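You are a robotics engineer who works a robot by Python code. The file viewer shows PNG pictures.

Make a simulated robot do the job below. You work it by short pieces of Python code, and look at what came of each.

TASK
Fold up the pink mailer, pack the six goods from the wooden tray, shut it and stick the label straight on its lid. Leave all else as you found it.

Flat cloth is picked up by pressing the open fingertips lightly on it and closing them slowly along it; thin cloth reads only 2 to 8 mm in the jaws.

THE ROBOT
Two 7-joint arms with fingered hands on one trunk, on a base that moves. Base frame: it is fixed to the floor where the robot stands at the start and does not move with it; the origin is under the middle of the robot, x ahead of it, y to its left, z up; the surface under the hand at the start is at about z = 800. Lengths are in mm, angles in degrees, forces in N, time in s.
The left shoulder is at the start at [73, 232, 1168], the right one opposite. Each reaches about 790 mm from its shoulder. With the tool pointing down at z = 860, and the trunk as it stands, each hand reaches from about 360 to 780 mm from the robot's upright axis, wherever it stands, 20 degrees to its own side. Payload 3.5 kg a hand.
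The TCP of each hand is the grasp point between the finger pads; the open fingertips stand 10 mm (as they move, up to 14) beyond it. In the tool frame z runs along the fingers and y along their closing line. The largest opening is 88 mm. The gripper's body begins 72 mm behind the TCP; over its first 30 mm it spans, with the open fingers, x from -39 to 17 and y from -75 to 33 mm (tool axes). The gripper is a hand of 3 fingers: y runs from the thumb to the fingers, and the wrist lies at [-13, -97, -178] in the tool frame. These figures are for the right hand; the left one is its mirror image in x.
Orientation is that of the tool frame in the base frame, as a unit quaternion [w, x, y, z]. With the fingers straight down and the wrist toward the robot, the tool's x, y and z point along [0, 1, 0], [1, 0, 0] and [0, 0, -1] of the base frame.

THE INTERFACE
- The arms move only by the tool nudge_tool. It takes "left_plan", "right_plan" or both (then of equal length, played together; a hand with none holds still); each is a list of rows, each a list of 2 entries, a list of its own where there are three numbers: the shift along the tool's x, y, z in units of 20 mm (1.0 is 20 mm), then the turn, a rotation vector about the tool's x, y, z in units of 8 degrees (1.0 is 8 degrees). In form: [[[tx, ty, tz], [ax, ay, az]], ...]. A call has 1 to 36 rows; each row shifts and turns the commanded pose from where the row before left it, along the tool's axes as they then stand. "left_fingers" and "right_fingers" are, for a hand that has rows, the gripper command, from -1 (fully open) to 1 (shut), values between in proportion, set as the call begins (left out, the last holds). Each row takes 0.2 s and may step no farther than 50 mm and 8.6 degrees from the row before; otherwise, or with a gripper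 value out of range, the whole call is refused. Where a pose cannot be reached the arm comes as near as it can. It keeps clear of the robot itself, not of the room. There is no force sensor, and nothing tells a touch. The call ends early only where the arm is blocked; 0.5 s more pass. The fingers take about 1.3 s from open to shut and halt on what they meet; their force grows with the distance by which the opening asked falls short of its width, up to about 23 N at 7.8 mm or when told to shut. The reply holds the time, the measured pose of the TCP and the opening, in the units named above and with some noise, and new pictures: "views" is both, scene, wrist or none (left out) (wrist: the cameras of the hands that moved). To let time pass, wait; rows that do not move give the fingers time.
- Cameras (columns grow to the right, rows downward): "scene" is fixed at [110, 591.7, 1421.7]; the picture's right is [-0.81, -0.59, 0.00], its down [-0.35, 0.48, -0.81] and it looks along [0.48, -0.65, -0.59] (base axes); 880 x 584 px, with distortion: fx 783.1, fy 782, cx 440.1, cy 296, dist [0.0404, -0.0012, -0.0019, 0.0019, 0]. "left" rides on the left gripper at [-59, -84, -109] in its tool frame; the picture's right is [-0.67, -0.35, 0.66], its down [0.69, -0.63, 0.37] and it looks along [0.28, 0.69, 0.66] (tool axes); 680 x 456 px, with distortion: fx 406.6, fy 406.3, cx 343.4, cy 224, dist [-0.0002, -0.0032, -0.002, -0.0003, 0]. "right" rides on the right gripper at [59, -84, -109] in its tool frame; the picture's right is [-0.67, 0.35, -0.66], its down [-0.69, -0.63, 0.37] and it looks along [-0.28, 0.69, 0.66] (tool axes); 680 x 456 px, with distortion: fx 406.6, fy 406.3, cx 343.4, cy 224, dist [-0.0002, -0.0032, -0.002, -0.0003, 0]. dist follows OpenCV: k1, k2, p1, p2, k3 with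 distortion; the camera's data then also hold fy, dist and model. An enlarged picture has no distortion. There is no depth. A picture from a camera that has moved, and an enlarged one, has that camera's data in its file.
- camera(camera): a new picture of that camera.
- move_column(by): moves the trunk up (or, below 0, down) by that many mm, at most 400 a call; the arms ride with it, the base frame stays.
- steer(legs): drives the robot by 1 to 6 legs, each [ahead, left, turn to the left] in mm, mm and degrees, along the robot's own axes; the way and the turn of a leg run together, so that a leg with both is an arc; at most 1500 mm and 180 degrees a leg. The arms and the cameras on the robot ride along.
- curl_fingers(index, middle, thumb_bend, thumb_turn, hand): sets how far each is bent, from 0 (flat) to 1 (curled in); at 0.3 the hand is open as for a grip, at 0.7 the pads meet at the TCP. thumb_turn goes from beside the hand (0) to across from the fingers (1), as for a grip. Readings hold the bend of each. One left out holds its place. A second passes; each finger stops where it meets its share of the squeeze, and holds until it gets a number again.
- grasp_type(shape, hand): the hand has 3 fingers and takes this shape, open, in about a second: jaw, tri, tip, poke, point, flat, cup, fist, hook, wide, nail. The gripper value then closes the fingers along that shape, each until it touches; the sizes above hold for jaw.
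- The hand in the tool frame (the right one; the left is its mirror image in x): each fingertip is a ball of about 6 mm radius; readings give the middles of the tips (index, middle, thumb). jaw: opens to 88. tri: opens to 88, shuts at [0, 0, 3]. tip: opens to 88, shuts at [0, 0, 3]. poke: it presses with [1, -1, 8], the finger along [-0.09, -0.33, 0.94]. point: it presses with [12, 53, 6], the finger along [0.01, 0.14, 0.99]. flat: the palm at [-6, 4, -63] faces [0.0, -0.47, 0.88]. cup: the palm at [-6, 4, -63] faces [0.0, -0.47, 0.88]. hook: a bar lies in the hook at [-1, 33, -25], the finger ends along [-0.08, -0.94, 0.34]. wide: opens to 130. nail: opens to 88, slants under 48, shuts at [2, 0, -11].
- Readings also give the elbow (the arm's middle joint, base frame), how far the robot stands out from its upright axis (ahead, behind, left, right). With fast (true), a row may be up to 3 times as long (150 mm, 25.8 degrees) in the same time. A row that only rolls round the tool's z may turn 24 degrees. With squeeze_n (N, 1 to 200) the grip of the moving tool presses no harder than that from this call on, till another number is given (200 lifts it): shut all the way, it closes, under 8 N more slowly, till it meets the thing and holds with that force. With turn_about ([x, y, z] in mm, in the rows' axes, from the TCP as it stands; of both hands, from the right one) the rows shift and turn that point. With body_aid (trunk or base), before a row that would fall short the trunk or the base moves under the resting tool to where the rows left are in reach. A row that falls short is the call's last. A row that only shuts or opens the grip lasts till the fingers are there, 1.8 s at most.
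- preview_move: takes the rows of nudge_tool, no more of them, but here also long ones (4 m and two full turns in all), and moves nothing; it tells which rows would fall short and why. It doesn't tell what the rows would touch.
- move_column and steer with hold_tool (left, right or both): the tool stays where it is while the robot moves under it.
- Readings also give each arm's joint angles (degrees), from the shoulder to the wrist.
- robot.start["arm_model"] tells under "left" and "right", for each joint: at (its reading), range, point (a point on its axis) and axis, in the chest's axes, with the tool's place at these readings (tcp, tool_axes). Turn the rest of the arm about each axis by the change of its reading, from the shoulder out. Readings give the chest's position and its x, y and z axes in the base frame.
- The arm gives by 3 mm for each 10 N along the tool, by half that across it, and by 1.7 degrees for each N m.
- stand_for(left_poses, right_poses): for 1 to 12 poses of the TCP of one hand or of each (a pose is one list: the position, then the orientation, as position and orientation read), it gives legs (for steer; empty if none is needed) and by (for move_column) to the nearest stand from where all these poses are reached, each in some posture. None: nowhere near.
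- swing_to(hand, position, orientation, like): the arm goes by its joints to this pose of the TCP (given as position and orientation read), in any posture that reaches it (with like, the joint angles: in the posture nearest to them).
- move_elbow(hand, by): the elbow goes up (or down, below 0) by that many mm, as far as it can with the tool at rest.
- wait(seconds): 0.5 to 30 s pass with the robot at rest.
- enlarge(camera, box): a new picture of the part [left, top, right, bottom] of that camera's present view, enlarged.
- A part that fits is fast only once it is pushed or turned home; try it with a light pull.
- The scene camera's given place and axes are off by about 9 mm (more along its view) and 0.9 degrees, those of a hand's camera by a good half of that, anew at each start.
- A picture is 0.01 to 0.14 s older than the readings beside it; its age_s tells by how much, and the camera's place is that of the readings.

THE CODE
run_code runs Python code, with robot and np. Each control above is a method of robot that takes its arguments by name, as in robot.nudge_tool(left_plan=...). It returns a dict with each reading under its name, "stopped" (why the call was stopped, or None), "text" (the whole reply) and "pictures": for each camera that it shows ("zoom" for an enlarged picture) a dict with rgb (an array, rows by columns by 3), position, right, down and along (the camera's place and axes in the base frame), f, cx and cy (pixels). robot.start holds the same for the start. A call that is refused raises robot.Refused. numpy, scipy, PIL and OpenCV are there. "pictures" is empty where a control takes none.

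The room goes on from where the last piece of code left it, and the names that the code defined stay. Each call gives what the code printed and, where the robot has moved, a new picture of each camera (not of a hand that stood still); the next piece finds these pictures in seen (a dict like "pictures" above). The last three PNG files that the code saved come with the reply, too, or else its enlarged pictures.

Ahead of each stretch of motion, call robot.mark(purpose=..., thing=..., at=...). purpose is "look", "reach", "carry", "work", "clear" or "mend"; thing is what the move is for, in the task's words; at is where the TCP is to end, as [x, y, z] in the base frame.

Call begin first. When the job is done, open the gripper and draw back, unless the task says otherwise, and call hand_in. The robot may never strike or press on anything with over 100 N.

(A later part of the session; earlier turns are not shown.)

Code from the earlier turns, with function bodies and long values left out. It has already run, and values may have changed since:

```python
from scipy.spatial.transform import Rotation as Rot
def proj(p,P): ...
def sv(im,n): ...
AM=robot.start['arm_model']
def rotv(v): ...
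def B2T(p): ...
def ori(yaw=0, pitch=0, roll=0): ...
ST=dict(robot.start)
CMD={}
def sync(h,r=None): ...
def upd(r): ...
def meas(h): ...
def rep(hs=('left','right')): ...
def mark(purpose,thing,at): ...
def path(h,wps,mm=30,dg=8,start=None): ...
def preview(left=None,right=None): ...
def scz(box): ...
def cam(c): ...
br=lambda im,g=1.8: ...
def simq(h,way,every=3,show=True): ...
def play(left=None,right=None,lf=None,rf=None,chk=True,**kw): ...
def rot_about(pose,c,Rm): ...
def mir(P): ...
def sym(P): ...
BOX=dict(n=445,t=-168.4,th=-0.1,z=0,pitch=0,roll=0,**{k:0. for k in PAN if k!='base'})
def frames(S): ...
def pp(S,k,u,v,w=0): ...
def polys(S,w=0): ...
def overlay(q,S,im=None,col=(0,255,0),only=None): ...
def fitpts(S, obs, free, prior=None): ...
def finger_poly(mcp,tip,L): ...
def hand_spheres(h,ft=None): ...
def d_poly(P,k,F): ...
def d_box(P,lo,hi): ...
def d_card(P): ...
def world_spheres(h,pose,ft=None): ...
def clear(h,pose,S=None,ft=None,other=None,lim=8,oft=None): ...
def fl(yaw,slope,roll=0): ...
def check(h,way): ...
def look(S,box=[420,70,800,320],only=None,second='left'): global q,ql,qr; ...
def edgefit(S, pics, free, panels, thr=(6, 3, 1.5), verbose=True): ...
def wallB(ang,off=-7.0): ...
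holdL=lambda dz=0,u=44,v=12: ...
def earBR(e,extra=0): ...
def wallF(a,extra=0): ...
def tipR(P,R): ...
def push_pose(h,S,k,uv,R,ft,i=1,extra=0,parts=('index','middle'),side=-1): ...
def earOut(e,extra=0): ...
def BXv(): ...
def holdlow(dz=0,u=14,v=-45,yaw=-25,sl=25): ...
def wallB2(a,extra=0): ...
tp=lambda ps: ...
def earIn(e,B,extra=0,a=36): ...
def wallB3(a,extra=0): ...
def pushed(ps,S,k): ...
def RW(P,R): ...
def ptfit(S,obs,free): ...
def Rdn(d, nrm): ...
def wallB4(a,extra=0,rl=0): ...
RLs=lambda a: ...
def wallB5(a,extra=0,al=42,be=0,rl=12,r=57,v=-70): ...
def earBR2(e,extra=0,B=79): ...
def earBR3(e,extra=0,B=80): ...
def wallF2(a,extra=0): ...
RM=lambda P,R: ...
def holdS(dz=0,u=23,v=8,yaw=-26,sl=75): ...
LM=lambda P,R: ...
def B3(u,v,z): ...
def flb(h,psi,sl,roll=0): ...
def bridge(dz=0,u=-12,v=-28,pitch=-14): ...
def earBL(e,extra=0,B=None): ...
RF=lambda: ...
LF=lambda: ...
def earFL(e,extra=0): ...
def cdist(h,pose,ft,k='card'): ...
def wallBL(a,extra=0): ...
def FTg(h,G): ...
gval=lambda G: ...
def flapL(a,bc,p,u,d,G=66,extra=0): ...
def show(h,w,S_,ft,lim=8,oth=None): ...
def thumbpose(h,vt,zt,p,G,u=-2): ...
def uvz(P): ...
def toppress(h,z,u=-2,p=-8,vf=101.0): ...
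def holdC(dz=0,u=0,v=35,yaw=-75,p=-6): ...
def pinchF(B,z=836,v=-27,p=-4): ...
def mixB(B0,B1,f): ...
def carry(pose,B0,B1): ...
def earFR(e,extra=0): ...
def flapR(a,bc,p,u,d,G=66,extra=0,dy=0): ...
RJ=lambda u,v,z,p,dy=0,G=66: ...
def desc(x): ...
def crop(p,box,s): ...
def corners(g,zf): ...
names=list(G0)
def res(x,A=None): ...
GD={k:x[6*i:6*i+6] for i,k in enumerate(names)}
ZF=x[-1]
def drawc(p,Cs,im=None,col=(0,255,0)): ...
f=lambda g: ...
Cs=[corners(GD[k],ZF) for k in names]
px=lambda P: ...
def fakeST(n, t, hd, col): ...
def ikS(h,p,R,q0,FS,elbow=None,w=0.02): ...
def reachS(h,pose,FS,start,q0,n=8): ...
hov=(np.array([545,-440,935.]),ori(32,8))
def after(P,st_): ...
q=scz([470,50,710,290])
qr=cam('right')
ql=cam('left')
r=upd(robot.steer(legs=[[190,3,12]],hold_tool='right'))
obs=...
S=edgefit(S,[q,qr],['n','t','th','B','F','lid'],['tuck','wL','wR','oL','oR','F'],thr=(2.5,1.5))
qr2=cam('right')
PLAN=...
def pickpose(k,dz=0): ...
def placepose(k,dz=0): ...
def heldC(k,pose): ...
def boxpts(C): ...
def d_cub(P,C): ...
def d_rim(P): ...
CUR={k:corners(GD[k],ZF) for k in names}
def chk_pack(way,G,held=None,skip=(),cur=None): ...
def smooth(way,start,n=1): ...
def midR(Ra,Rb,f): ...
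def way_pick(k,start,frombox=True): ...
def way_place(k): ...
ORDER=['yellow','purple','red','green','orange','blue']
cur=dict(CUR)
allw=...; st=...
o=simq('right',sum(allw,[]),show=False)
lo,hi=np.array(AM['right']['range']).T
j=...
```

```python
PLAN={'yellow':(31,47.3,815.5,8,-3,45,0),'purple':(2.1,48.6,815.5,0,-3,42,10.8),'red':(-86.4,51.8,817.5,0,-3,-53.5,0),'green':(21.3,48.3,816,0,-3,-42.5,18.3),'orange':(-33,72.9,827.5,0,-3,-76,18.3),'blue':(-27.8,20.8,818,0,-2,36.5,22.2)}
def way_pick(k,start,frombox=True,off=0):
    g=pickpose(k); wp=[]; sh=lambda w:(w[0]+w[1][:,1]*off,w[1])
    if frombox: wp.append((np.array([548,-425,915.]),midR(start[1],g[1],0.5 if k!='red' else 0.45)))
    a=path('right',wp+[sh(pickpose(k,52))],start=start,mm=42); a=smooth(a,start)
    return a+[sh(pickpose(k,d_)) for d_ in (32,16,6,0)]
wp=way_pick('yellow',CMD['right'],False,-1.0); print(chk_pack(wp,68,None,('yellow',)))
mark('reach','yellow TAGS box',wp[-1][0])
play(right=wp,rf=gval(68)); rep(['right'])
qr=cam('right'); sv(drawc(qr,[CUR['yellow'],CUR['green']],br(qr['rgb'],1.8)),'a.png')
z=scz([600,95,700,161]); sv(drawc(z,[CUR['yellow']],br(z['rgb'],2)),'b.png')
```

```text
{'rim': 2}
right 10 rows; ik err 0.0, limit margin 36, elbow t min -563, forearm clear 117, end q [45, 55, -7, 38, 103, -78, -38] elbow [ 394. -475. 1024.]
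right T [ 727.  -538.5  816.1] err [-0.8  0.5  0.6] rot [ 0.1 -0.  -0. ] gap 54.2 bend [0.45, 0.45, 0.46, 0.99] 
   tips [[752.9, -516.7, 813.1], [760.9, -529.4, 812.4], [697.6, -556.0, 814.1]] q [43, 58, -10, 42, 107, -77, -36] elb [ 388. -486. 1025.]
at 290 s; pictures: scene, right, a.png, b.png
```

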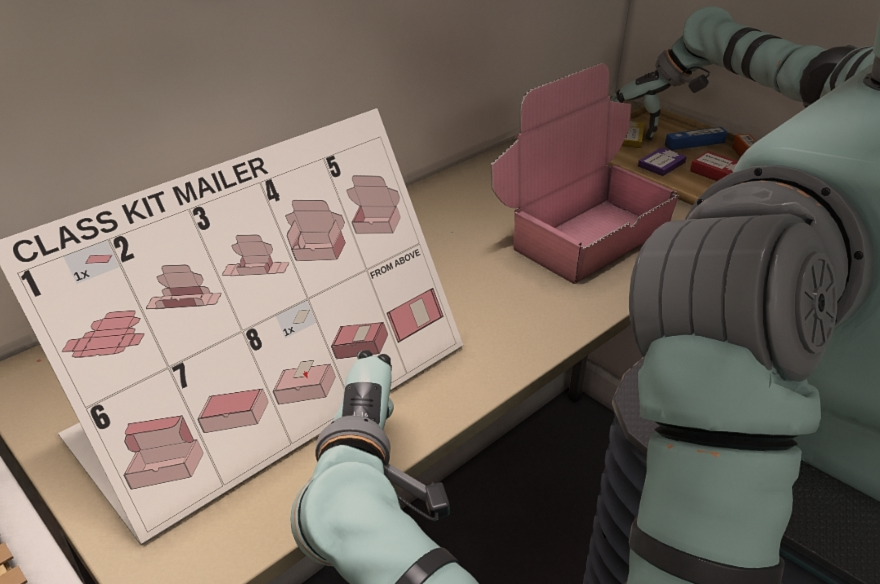

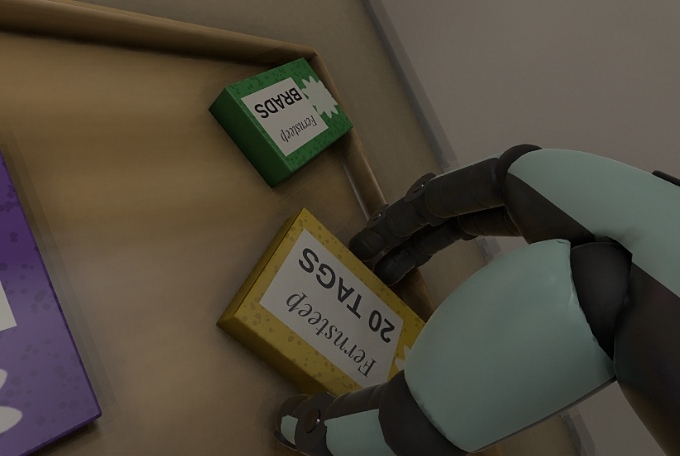

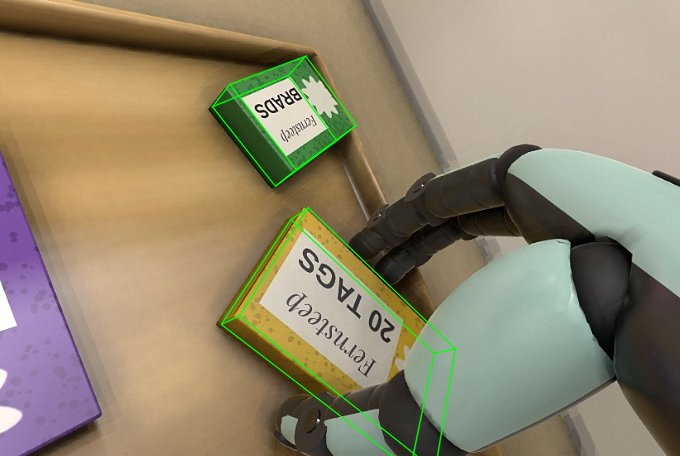

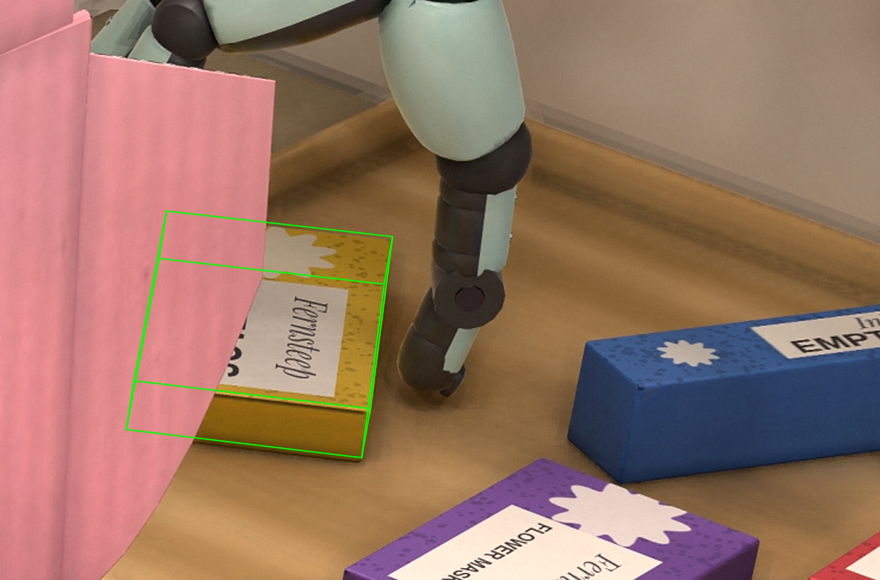

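```python
def grip(k,sq=12):
    play(right=[CMD['right']],rf=1,squeeze_n=sq,chk=False); print(k,'gap',ST['right_finger_gap'],RF().round(1).tolist(),(meas('right')[0]-CMD['right'][0]).round(1))
    return abs(ST['right_finger_gap']-PLAN[k][1])<7
def carry_in(k,split=True):
    wc=way_place(k); mark('carry',k+' good',wc[-1][0])
    play(right=wc[:-4]); print('gap',ST['right_finger_gap']); return wc[-4:]
assert grip('yellow')
rest=carry_in('yellow')
qr=cam('right'); z=scz([500,130,690,290]); C=heldC('yellow',meas('right'))
sv(drawc(qr,[C],overlay(qr,BOX,br(qr['rgb'],1.3),only=['base','F','B'])),'a.png'); sv(drawc(z,[C],br(z['rgb'],1.4)),'b.png'); rep(['right'])
```

```text
yellow gap 42.6 [[5.0, 27.8, 3.2], [-9.9, 28.7, 3.0], [0.1, -27.7, 3.6]] [-0.4  0.6  0.7]
right 17 rows; ik err 0.0, limit margin 6, elbow t min -568, forearm clear 118, end q [43, 50, -41, 134, 71, -123, 114] elbow [ 390. -452.  984.]
gap 41.7
right T [ 562.1 -172.   884.5] err [0.4 2.5 0.4] rot [ 0.2  0.1 -0.2] gap 41.7 bend [0.51, 0.5, 0.52, 1.0] 
   tips [[590.1, -166.9, 880.8], [590.7, -182.4, 881.4], [534.1, -171.8, 882.9]] q [46, 53, -46, 135, 71, -120, 117] elb [ 399. -461. 1005.]
at 296 s; pictures: scene, right, a.png, b.png
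```

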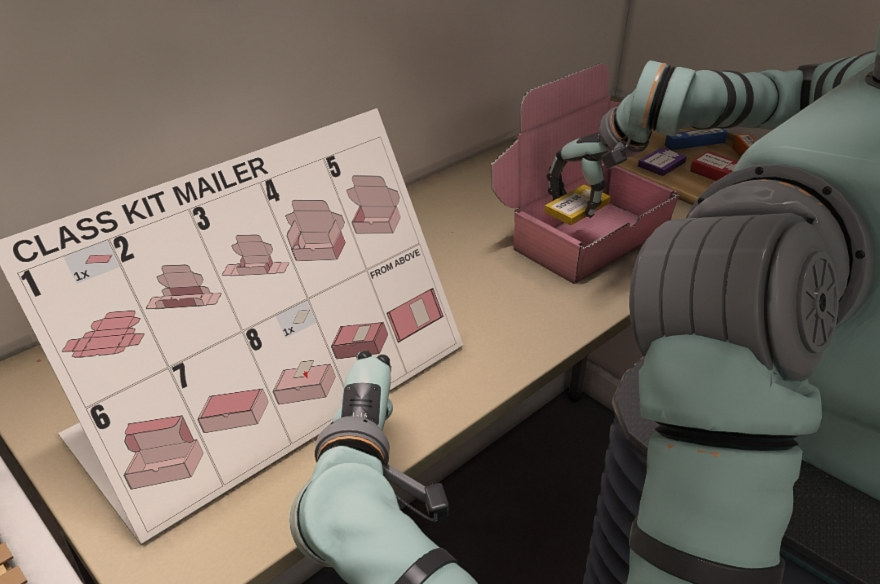

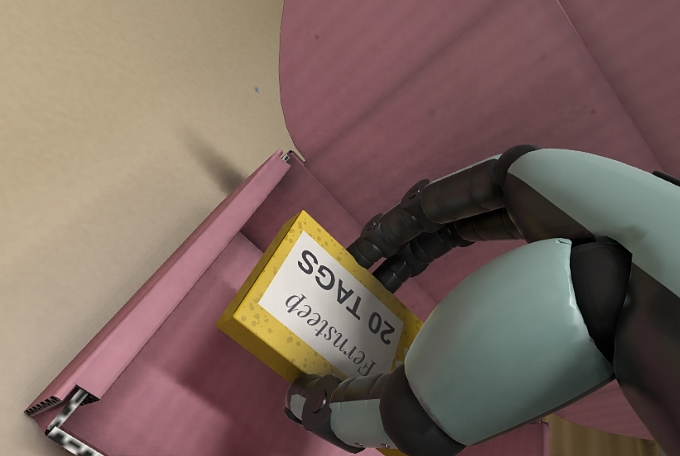

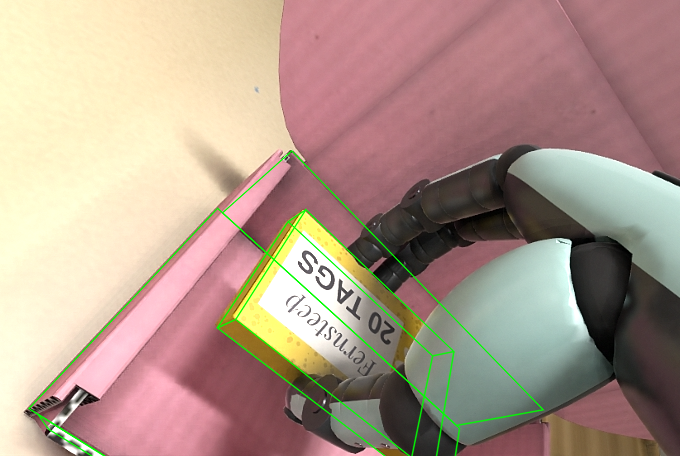

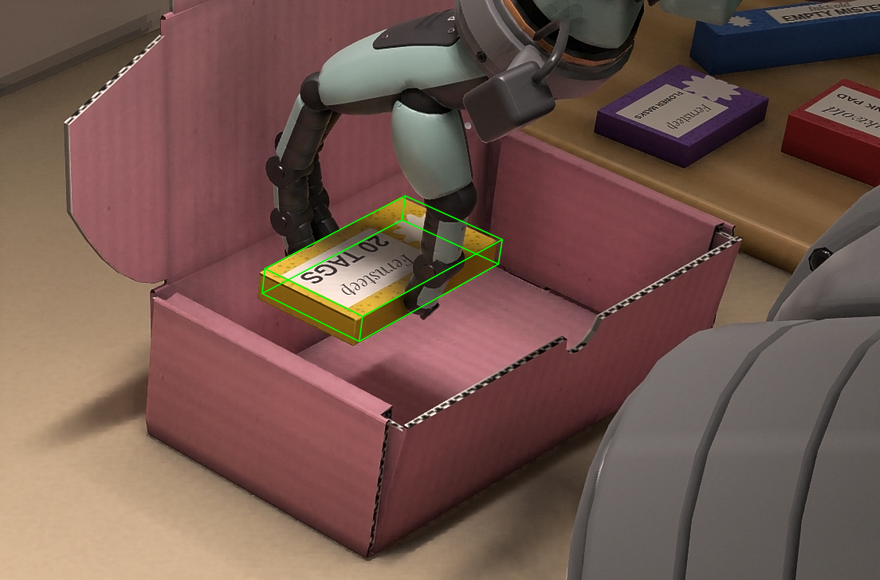

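```python
import inspect
print(rep() if 'rep' in globals() else None)
print(len(rest)); 
for r in rest: print(r)
print(ORDER, PLAN, GD, CUR.keys())
```

```text
left T [477.4 242.1 867. ] err [-1.1 -0.5  1.6] rot [-0.1 -0.1  0.2] gap 0.3 bend [0.73, 0.72, 0.75, 1.0] 
   tips [[473.3, 238.5, 863.5], [485.5, 248.8, 865.7], [479.8, 243.1, 869.4]] q [-16, 30, 12, 119, 128, -56, -63] elb [ 55. 354. 897.]
right T [ 562.1 -172.   884.5] err [0.4 2.5 0.4] rot [ 0.2  0.1 -0.2] gap 41.7 bend [0.51, 0.5, 0.52, 1.0] 
   tips [[590.1, -166.9, 880.8], [590.7, -182.4, 881.4], [534.1, -171.8, 882.9]] q [46, 53, -46, 135, 71, -120, 117] elb [ 399. -461. 1005.]
None
4
(array([ 561.75425017, -174.56337716,  856.25645167]), array([[ 0.01396218,  0.99990252,  0.        ],
       [ 0.99990252, -0.01396218,  0.        ],
       [ 0.        ,  0.        , -1.        ]]))
(array([ 561.75425017, -174.56337716,  832.36635953]), array([[ 0.01396218,  0.99990252,  0.        ],
       [ 0.99990252, -0.01396218,  0.        ],
       [ 0.        ,  0.        , -1.        ]]))
(array([ 561.75425017, -174.56337716,  818.43047245]), array([[ 0.01396218,  0.99990252,  0.        ],
       [ 0.99990252, -0.01396218,  0.        ],
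       [ 0.        ,  0.        , -1.        ]]))
(array([ 561.75425017, -174.56337716,  812.45794942]), array([[ 0.01396218,  0.99990252,  0.        ],
       [ 0.99990252, -0.01396218,  0.        ],
       [ 0.        ,  0.        , -1.        ]]))
['yellow', 'purple', 'red', 'green', 'orange', 'blue'] {'yellow': (31, 47.3, 815.5, 8, -3, 45, 0), 'purple': (2.1, 48.6, 815.5, 0, -3, 42, 10.8), 'red': (-86.4, 51.8, 817.5, 0, -3, -53.5, 0), 'green': (21.3, 48.3, 816, 0, -3, -42.5, 18.3), 'orange': (-33, 72.9, 827.5, 0, -3, -76, 18.3), 'blue': (-27.8, 20.8, 818, 0, -2, 36.5, 22.2)} {'green': array([ 745.74486852, -458.48576539,   21.33816931,   48.29251769,
         35.41548495,   13.28150543]), 'yellow': array([ 733.27762668, -546.16984927,  -57.43171965,   85.24922411,
         47.27764194,   10.84806114]), 'purple': array([ 628.66527778, -497.1199443 ,  -87.89585441,   69.14730062,
         48.61467716,   11.39649865]), 'blue': array([ 634.62962671, -606.49743223, -117.80850727,  106.76099095,
         20.83774927,   20.98321428]), 'red': array([ 547.32631689, -539.32909386,    3.6428011 ,   73.33189593,
         51.80907953,   18.28293402]), 'orange': array([ 544.38427954, -630.06697941,  -35.70295511,   72.86088608,
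         24.93651371,   25.15702047])} dict_keys(['green', 'yellow', 'purple', 'blue', 'red', 'orange'])
at 296 s; pictures: none, as the robot has not moved
```

```python
play(right=rest); rep(['right'])
print(chk_pack([CMD['right']],47.3+12+7,None,skip=('yellow',)))
p=scz([500,130,690,290])
```

```text
right 4 rows; ik err 0.0, limit margin 12, elbow t min -459, forearm clear 114, end q [39, 51, -52, 128, 52, -105, 109] elbow [ 372. -458.  976.]
right T [ 563.1 -172.9  814.7] err [1.4 1.7 2.2] rot [ 0.1 -0.2 -0.2] gap 41.7 bend [0.51, 0.5, 0.52, 1.0] 
   tips [[591.1, -167.7, 811.1], [591.6, -183.3, 811.8], [535.1, -172.7, 812.9]] q [39, 51, -51, 128, 53, -107, 109] elb [ 374. -457.  971.]
{'B': 7}
at 298 s; pictures: scene, right, 530_zoom.png
```

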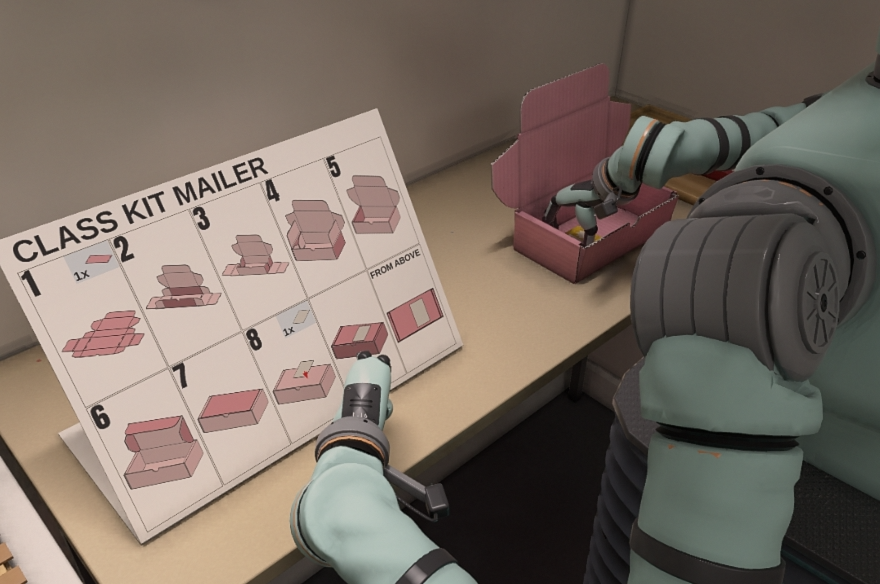

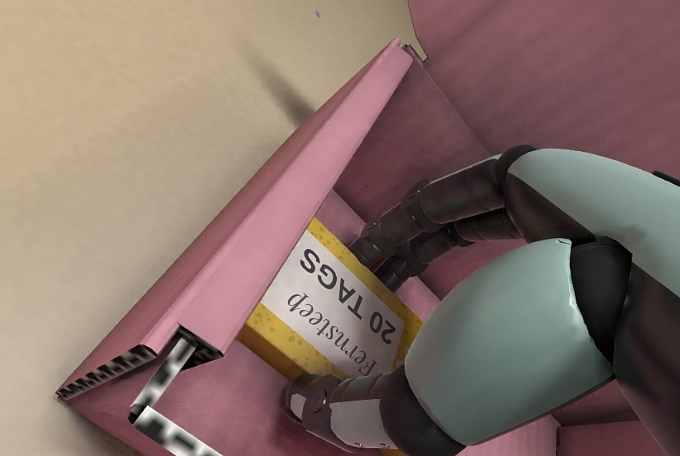

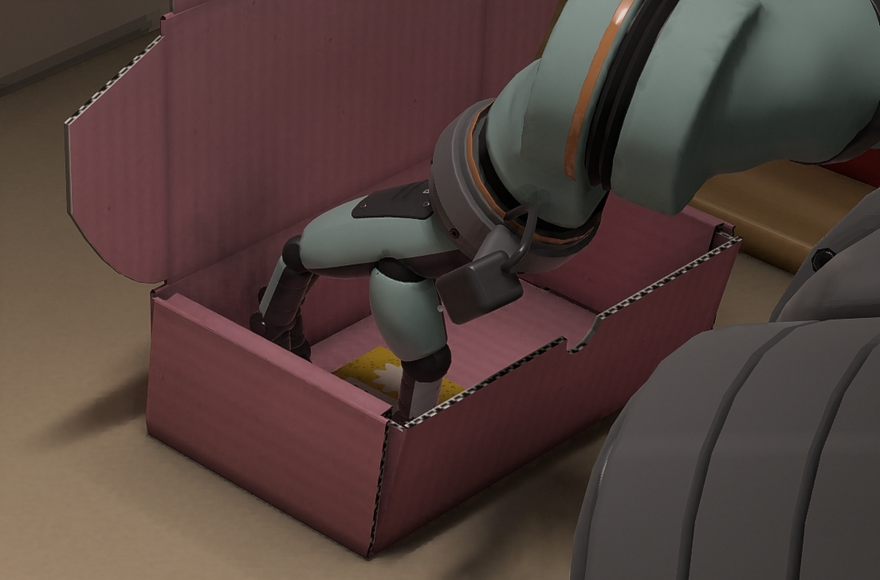

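```python
def release(k,G):
    p=CMD['right']; mark('clear',k+' good',p[0]+[0,0,90])
    play(right=[p],rf=gval(G),chk=False); CUR[k]=heldC(k,(meas('right')[0]*[1,1,0]+placepose(k)[0]*[0,0,1],meas('right')[1]))
    print('gap',ST['right_finger_gap'])
def rise(z=908):
    p=CMD['right']; h=z-p[0][2]; return [(p[0]+[0,0,h*f],p[1]) for f in (0.1,0.35,0.68,1)]
up=rise(); w=up+way_pick('purple',up[-1])
G=48.6+12+9
print(chk_pack(w,G,None,skip=('yellow','purple')), check('right',w))
print([x[0].round() for x in w])
```

```text
right 17 rows; ik err 0.0, limit margin 5, elbow t min -564, forearm clear 113, end q [17, 86, -31, 95, 77, -38, 35] elbow [ 272. -560. 1104.]
{'B': 7, 'lid': 9} True
[array([ 562., -175.,  822.]), array([ 562., -175.,  846.]), array([ 562., -175.,  877.]), array([ 562., -175.,  908.]), array([ 559., -216.,  909.]), array([ 557., -258.,  910.]), array([ 555., -300.,  912.]), array([ 553., -342.,  913.]), array([ 550., -383.,  914.]), array([ 555., -420.,  911.]), array([ 575., -449.,  899.]), array([ 602., -472.,  883.]), array([ 629., -496.,  868.]), array([ 629., -496.,  848.]), array([ 629., -496.,  832.]), array([ 629., -496.,  822.]), array([ 629., -496.,  816.])]
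at 298 s; pictures: none, as the robot has not moved
```

```python
release('yellow',G)
mark('reach','purple good',w[-1][0])
play(right=w[:-3]); rep(['right']); rest=w[-3:]
def drawgoods(pic,keys,name='g.png'):
    from PIL import Image, ImageDraw
    im=Image.fromarray(pic['rgb']).resize((pic['rgb'].shape[1]*2,pic['rgb'].shape[0]*2),Image.LANCZOS); d=ImageDraw.Draw(im)
    for k in keys:
        C=CUR[k]
        px=np.array([proj(pic,c) for c in C])*2+0.5
        top=[i for i in range(8) if C[i][2]>C[:,2].mean()]
        import scipy.spatial as sp
        h=sp.ConvexHull(C[top][:,:2]).vertices
        d.line([tuple(px[top[i]]) for i in list(h)+[h[0]]],fill=(0,255,0),width=1)
    im.save(name)
qr=cam('right'); drawgoods(qr,['purple','green','blue','red','orange'])
```

```text
gap 58.8
right 14 rows; ik err 0.0, limit margin 5, elbow t min -564, forearm clear 113, end q [17, 91, -30, 98, 82, -39, 36] elbow [ 270. -562. 1130.]
right T [ 627.9 -496.9  850.9] err [-0.7 -0.8  3.4] rot [ 0.2  0.1 -0.1] gap 57.4 bend [0.44, 0.44, 0.44, 0.99] 
   tips [[663.0, -490.6, 848.2], [661.7, -506.1, 847.7], [593.1, -498.2, 849.0]] q [8, 81, -10, 99, 82, -53, 33] elb [ 252. -567. 1082.]
at 303 s; pictures: scene, right, g.png
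```

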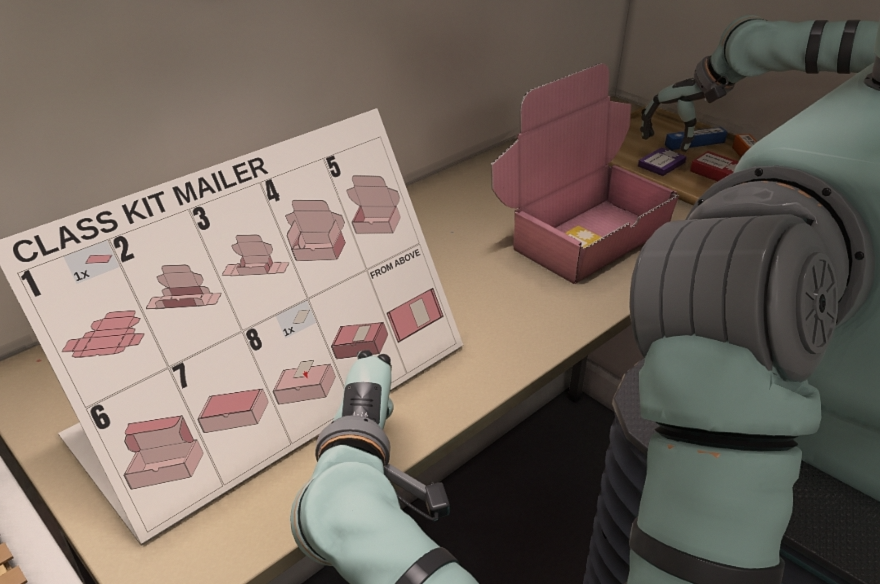

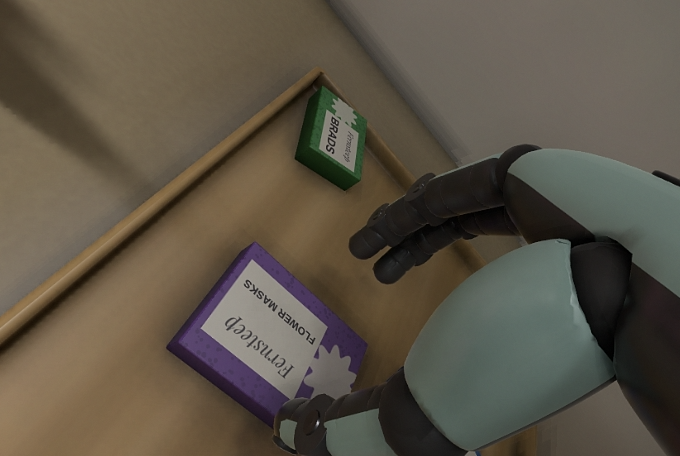

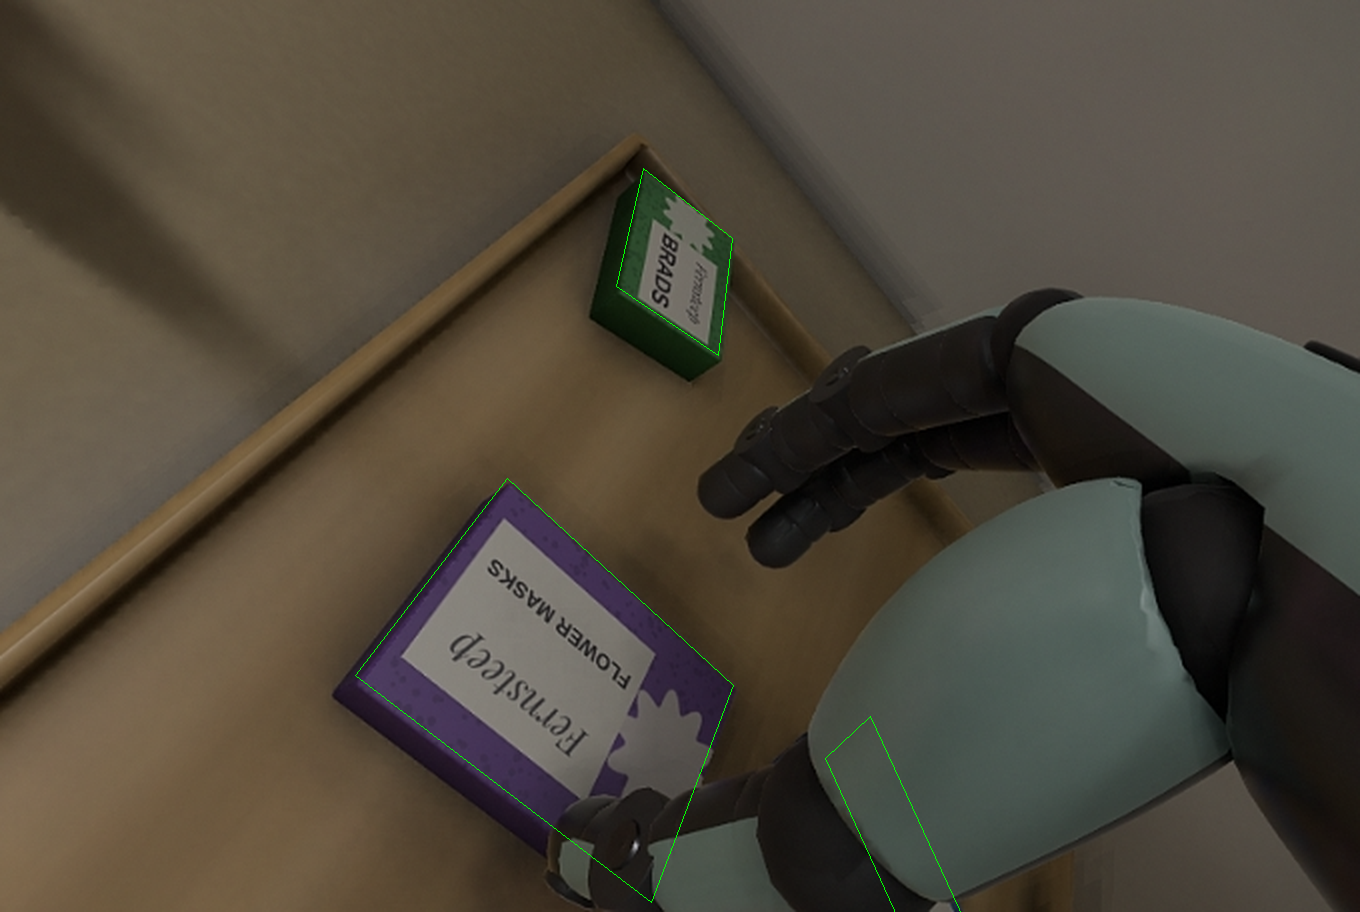

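```python
play(right=rest); rep(['right'])
e=meas('right')[0]-CMD['right'][0]
ok=abs(e[2])<3 and grip('purple')
print(ok)
if ok:
    wc=way_place('purple'); print(chk_pack(wc,48.6+12,'purple'))
    rest=carry_in('purple'); rep(['right'])
    CUR['purple']=heldC('purple',meas('right'))
    qr=cam('right'); sv(drawc(qr,[CUR['purple'],CUR['yellow']]),'g.png') if False else drawgoods(qr,['purple','yellow'])
```

```text
right 3 rows; ik err 0.0, limit margin 47, elbow t min -559, forearm clear 122, end q [9, 76, -13, 95, 77, -51, 31] elbow [ 255. -556. 1053.]
right T [ 628.7 -497.1  817.9] err [ 0.  -1.   2.4] rot [ 0.2  0.1 -0. ] gap 57.4 bend [0.44, 0.44, 0.44, 0.99] 
   tips [[663.8, -490.8, 815.2], [662.4, -506.3, 814.7], [593.9, -498.5, 816.0]] q [9, 77, -12, 96, 77, -51, 32] elb [ 256. -557. 1056.]
purple gap 43.7 [[4.1, 27.9, 3.3], [-10.1, 27.7, 2.8], [0.4, -28.6, 2.7]] [-0.3 -1.6  2.6]
True
{'B': 9, 'yellow': 3, 'h/yellow': 0}
right 14 rows; ik err 0.0, limit margin 6, elbow t min -572, forearm clear 130, end q [44, 54, -42, 135, 71, -119, 114] elbow [ 388. -466. 1000.]
gap 43.2
right T [ 561.6 -183.3  889.5] err [0.  2.2 2.3] rot [0.  0.  0.2] gap 43.2 bend [0.5, 0.5, 0.5, 1.0] 
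   tips [[589.5, -179.5, 886.2], [589.2, -193.7, 886.7], [533.0, -183.7, 886.6]] q [47, 56, -46, 136, 72, -118, 116] elb [ 394. -472. 1014.]
at 308 s; pictures: scene, right, g.png
```

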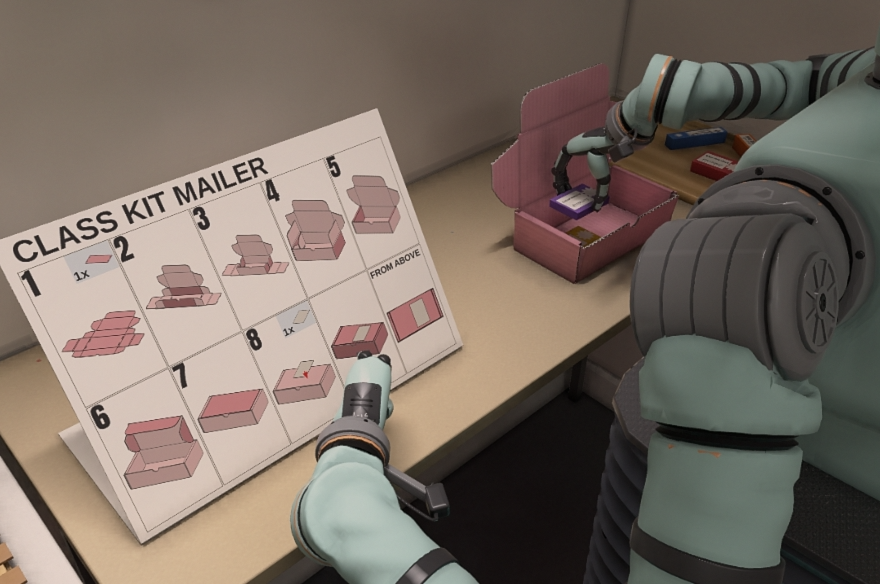

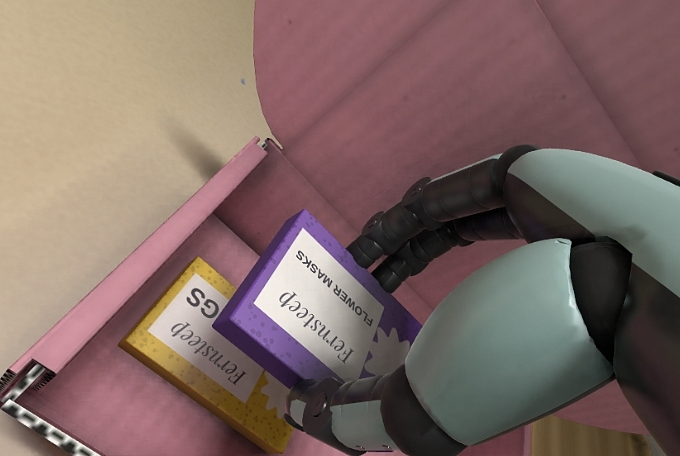

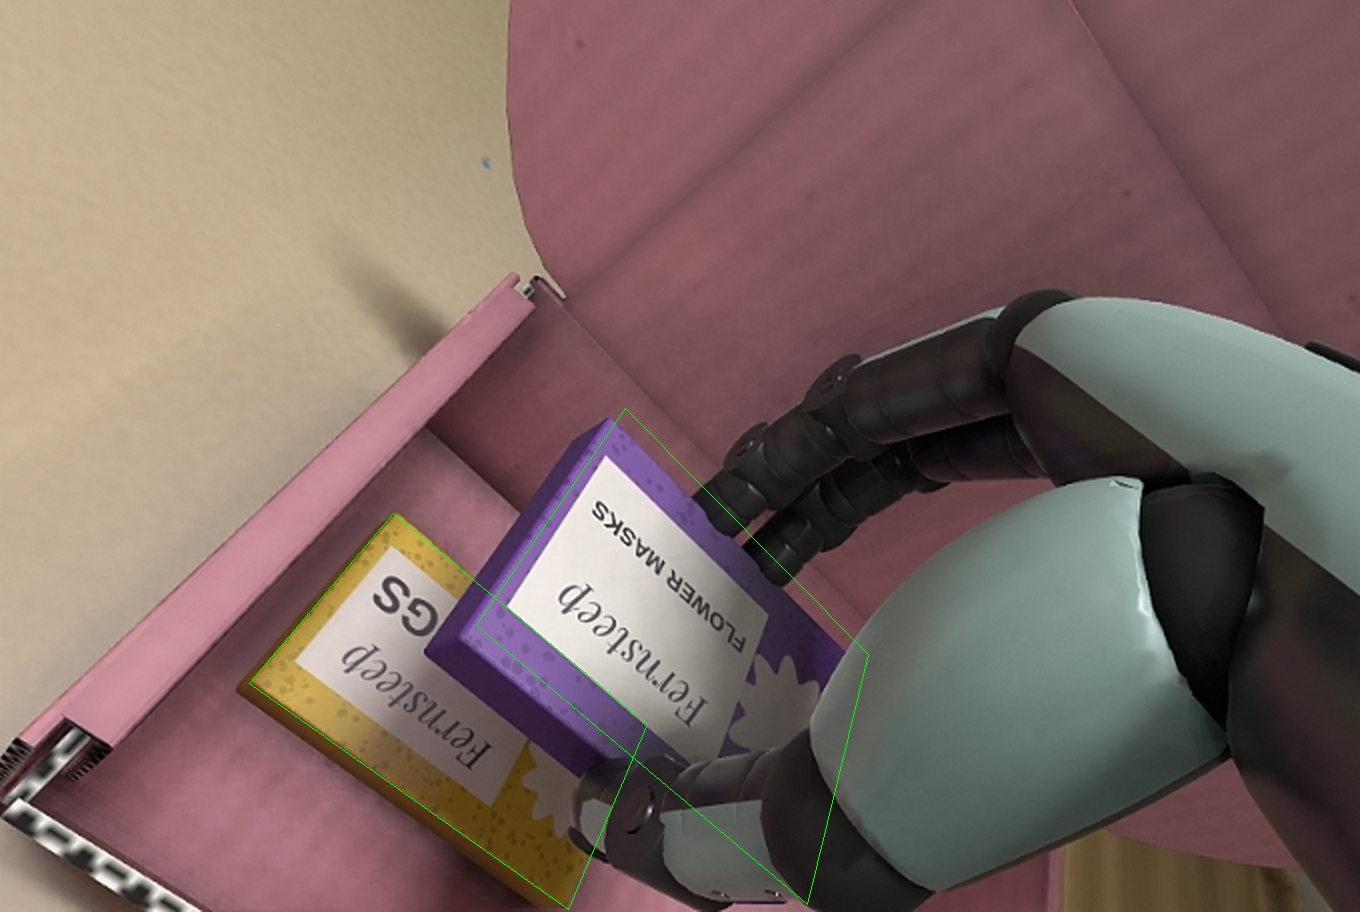

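```python
play(right=rest); rep(['right'])
up=rise(); w=up+way_pick('red',up[-1]); G=51.8+12+9
print(chk_pack(w,G,None,skip=('yellow','purple','red')), check('right',w))
print(preview(right=w))
```

```text
right 4 rows; ik err 0.0, limit margin 11, elbow t min -470, forearm clear 122, end q [39, 54, -51, 130, 55, -106, 109] elbow [ 373. -469.  985.]
right T [ 561.5 -183.8  826.6] err [-0.1  1.7  3.3] rot [ 0.  -0.2 -0.2] gap 43.3 bend [0.5, 0.5, 0.5, 1.0] 
   tips [[589.5, -180.2, 823.4], [589.0, -194.4, 823.9], [532.9, -184.0, 823.6]] q [39, 53, -50, 130, 56, -108, 110] elb [ 373. -466.  982.]
right 20 rows; ik err 0.0, limit margin 5, elbow t min -561, forearm clear 125, end q [23, 84, -36, 106, 81, -108, 158] elbow [ 285. -555. 1097.]
{'B': 7, 'lid': 7} True
every row is in reach
right fingertips at the last pose, as now bent (base frame): [[441.0, -659.0, 816.0], [426.0, -657.0, 816.0], [442.0, -601.0, 816.0]]
None
at 310 s; pictures: scene, right
```

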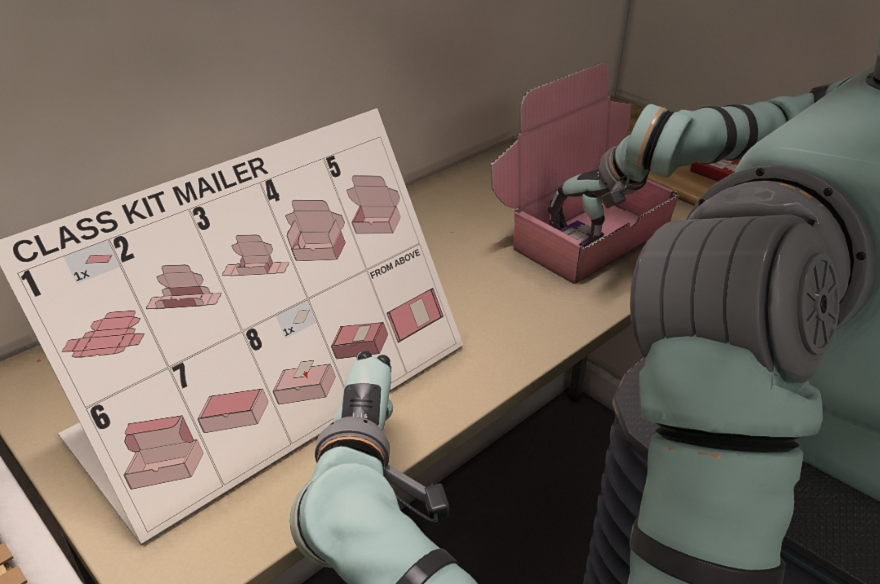

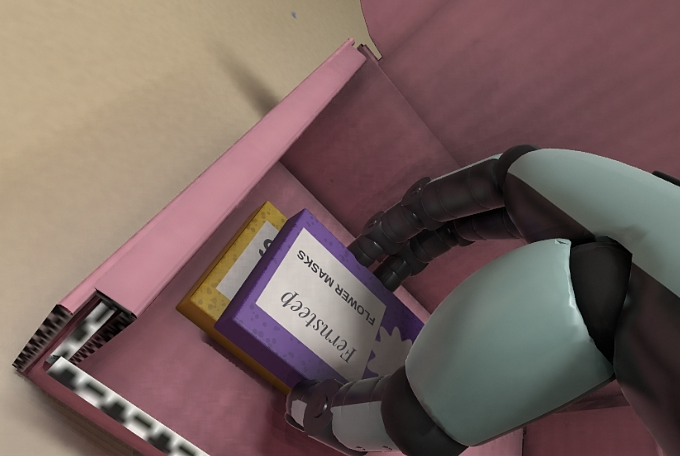

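```python
release('purple',48.6+12+9)
CMD['right']=(CMD['right'][0]+[0,0,2.0],CMD['right'][1])
up=rise(); w=up+way_pick('red',up[-1])
mark('reach','red good',w[-1][0])
play(right=w[:-3],rf=gval(G)); rep(['right']); rest=w[-3:]
qr=cam('right'); drawgoods(qr,['green','blue','red','orange'])
```

```text
gap 56.6
right 17 rows; ik err 0.0, limit margin 5, elbow t min -561, forearm clear 125, end q [24, 89, -34, 109, 86, -110, 158] elbow [ 284. -558. 1121.]
right T [ 547.3 -539.4  849.7] err [-1.1 -0.2  0.2] rot [ 0.1  0.2 -0.2] gap 59.6 bend [0.42, 0.42, 0.43, 0.99] 
   tips [[554.5, -575.6, 846.6], [540.4, -576.0, 847.0], [545.0, -502.7, 848.5]] q [21, 88, -30, 110, 87, -113, 160] elb [ 282. -562. 1114.]
at 315 s; pictures: scene, right, g.png
```

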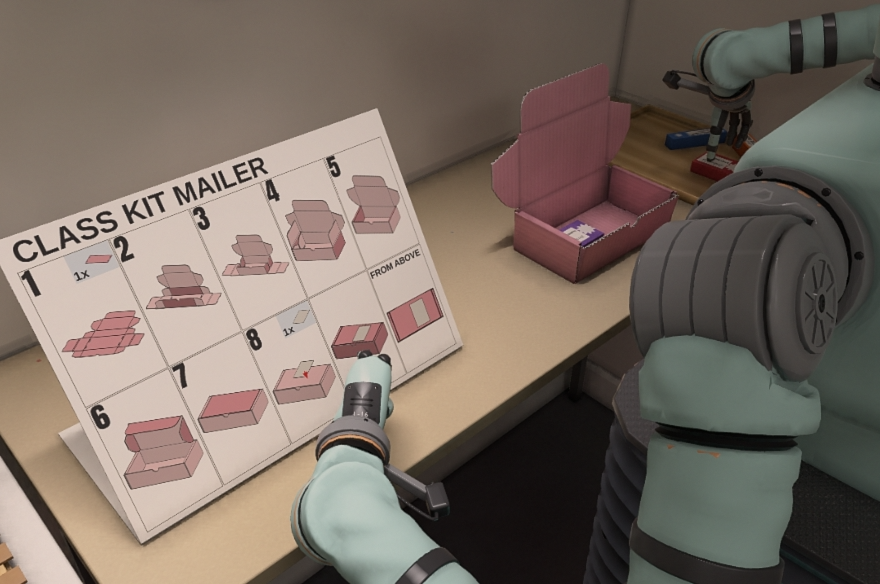

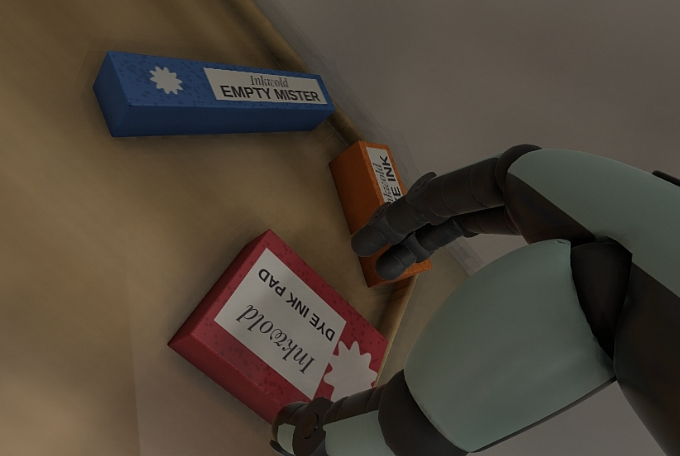

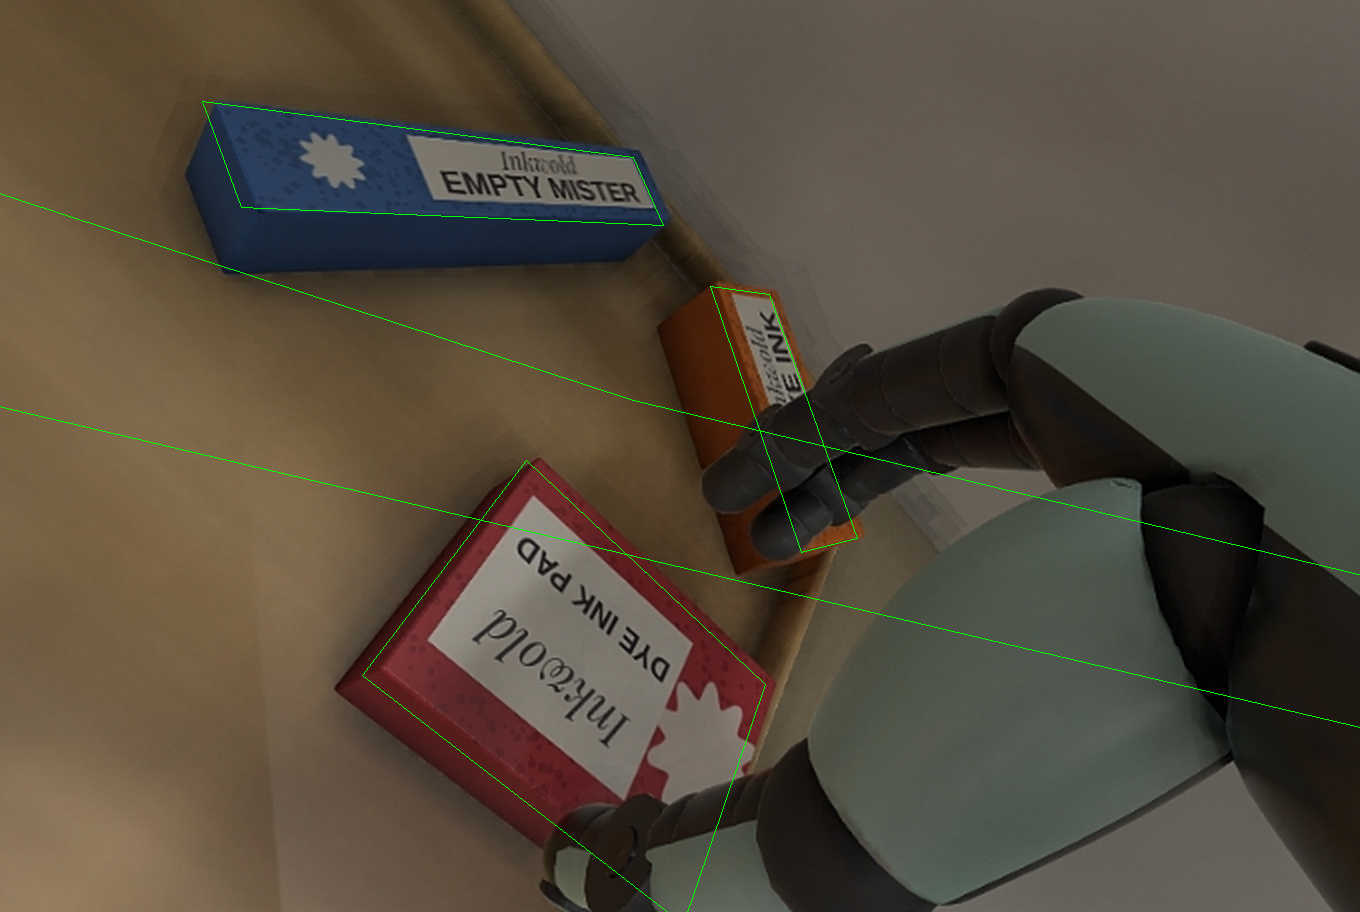

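```python
play(right=rest); rep(['right'])
e=meas('right')[0]-CMD['right'][0]
ok=abs(e[2])<3 and grip('red')
print(ok)
if ok:
    wc=way_place('red'); print(chk_pack(wc,51.8+12,'red'))
    rest=carry_in('red'); rep(['right'])
    CUR['red']=heldC('red',meas('right'))
    qr=cam('right'); drawgoods(qr,['purple','red'])
```

```text
right 3 rows; ik err 0.0, limit margin 14, elbow t min -557, forearm clear 138, end q [21, 83, -32, 106, 80, -111, 158] elbow [ 282. -556. 1088.]
right T [ 547.  -538.4  818.1] err [-1.4  0.9  0.6] rot [-0.   0.1  0. ] gap 59.6 bend [0.42, 0.42, 0.43, 0.99] 
   tips [[554.3, -574.5, 815.1], [540.3, -575.0, 815.4], [544.6, -501.7, 816.8]] q [20, 84, -32, 108, 81, -111, 159] elb [ 281. -558. 1091.]
red gap 46.6 [[5.9, 29.3, 3.3], [-10.2, 30.2, 2.8], [0.3, -29.5, 3.1]] [-1.3  0.8  0.7]
True
{'B': 7, 'lid': 9}
right 17 rows; ik err 0.0, limit margin 6, elbow t min -563, forearm clear 145, end q [31, 77, -34, 136, 66, -90, 97] elbow [ 317. -540. 1071.]
gap 45.8
right T [ 560.8 -281.1  883.4] err [ 0.5 -0.1 -1.3] rot [-0.2  0.1 -0.4] gap 45.8 bend [0.49, 0.49, 0.49, 1.0] 
   tips [[590.2, -275.9, 880.0], [589.9, -291.6, 881.1], [531.3, -280.3, 880.3]] q [30, 74, -31, 137, 66, -94, 98] elb [ 320. -538. 1061.]
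at 321 s; pictures: scene, right, g.png
```

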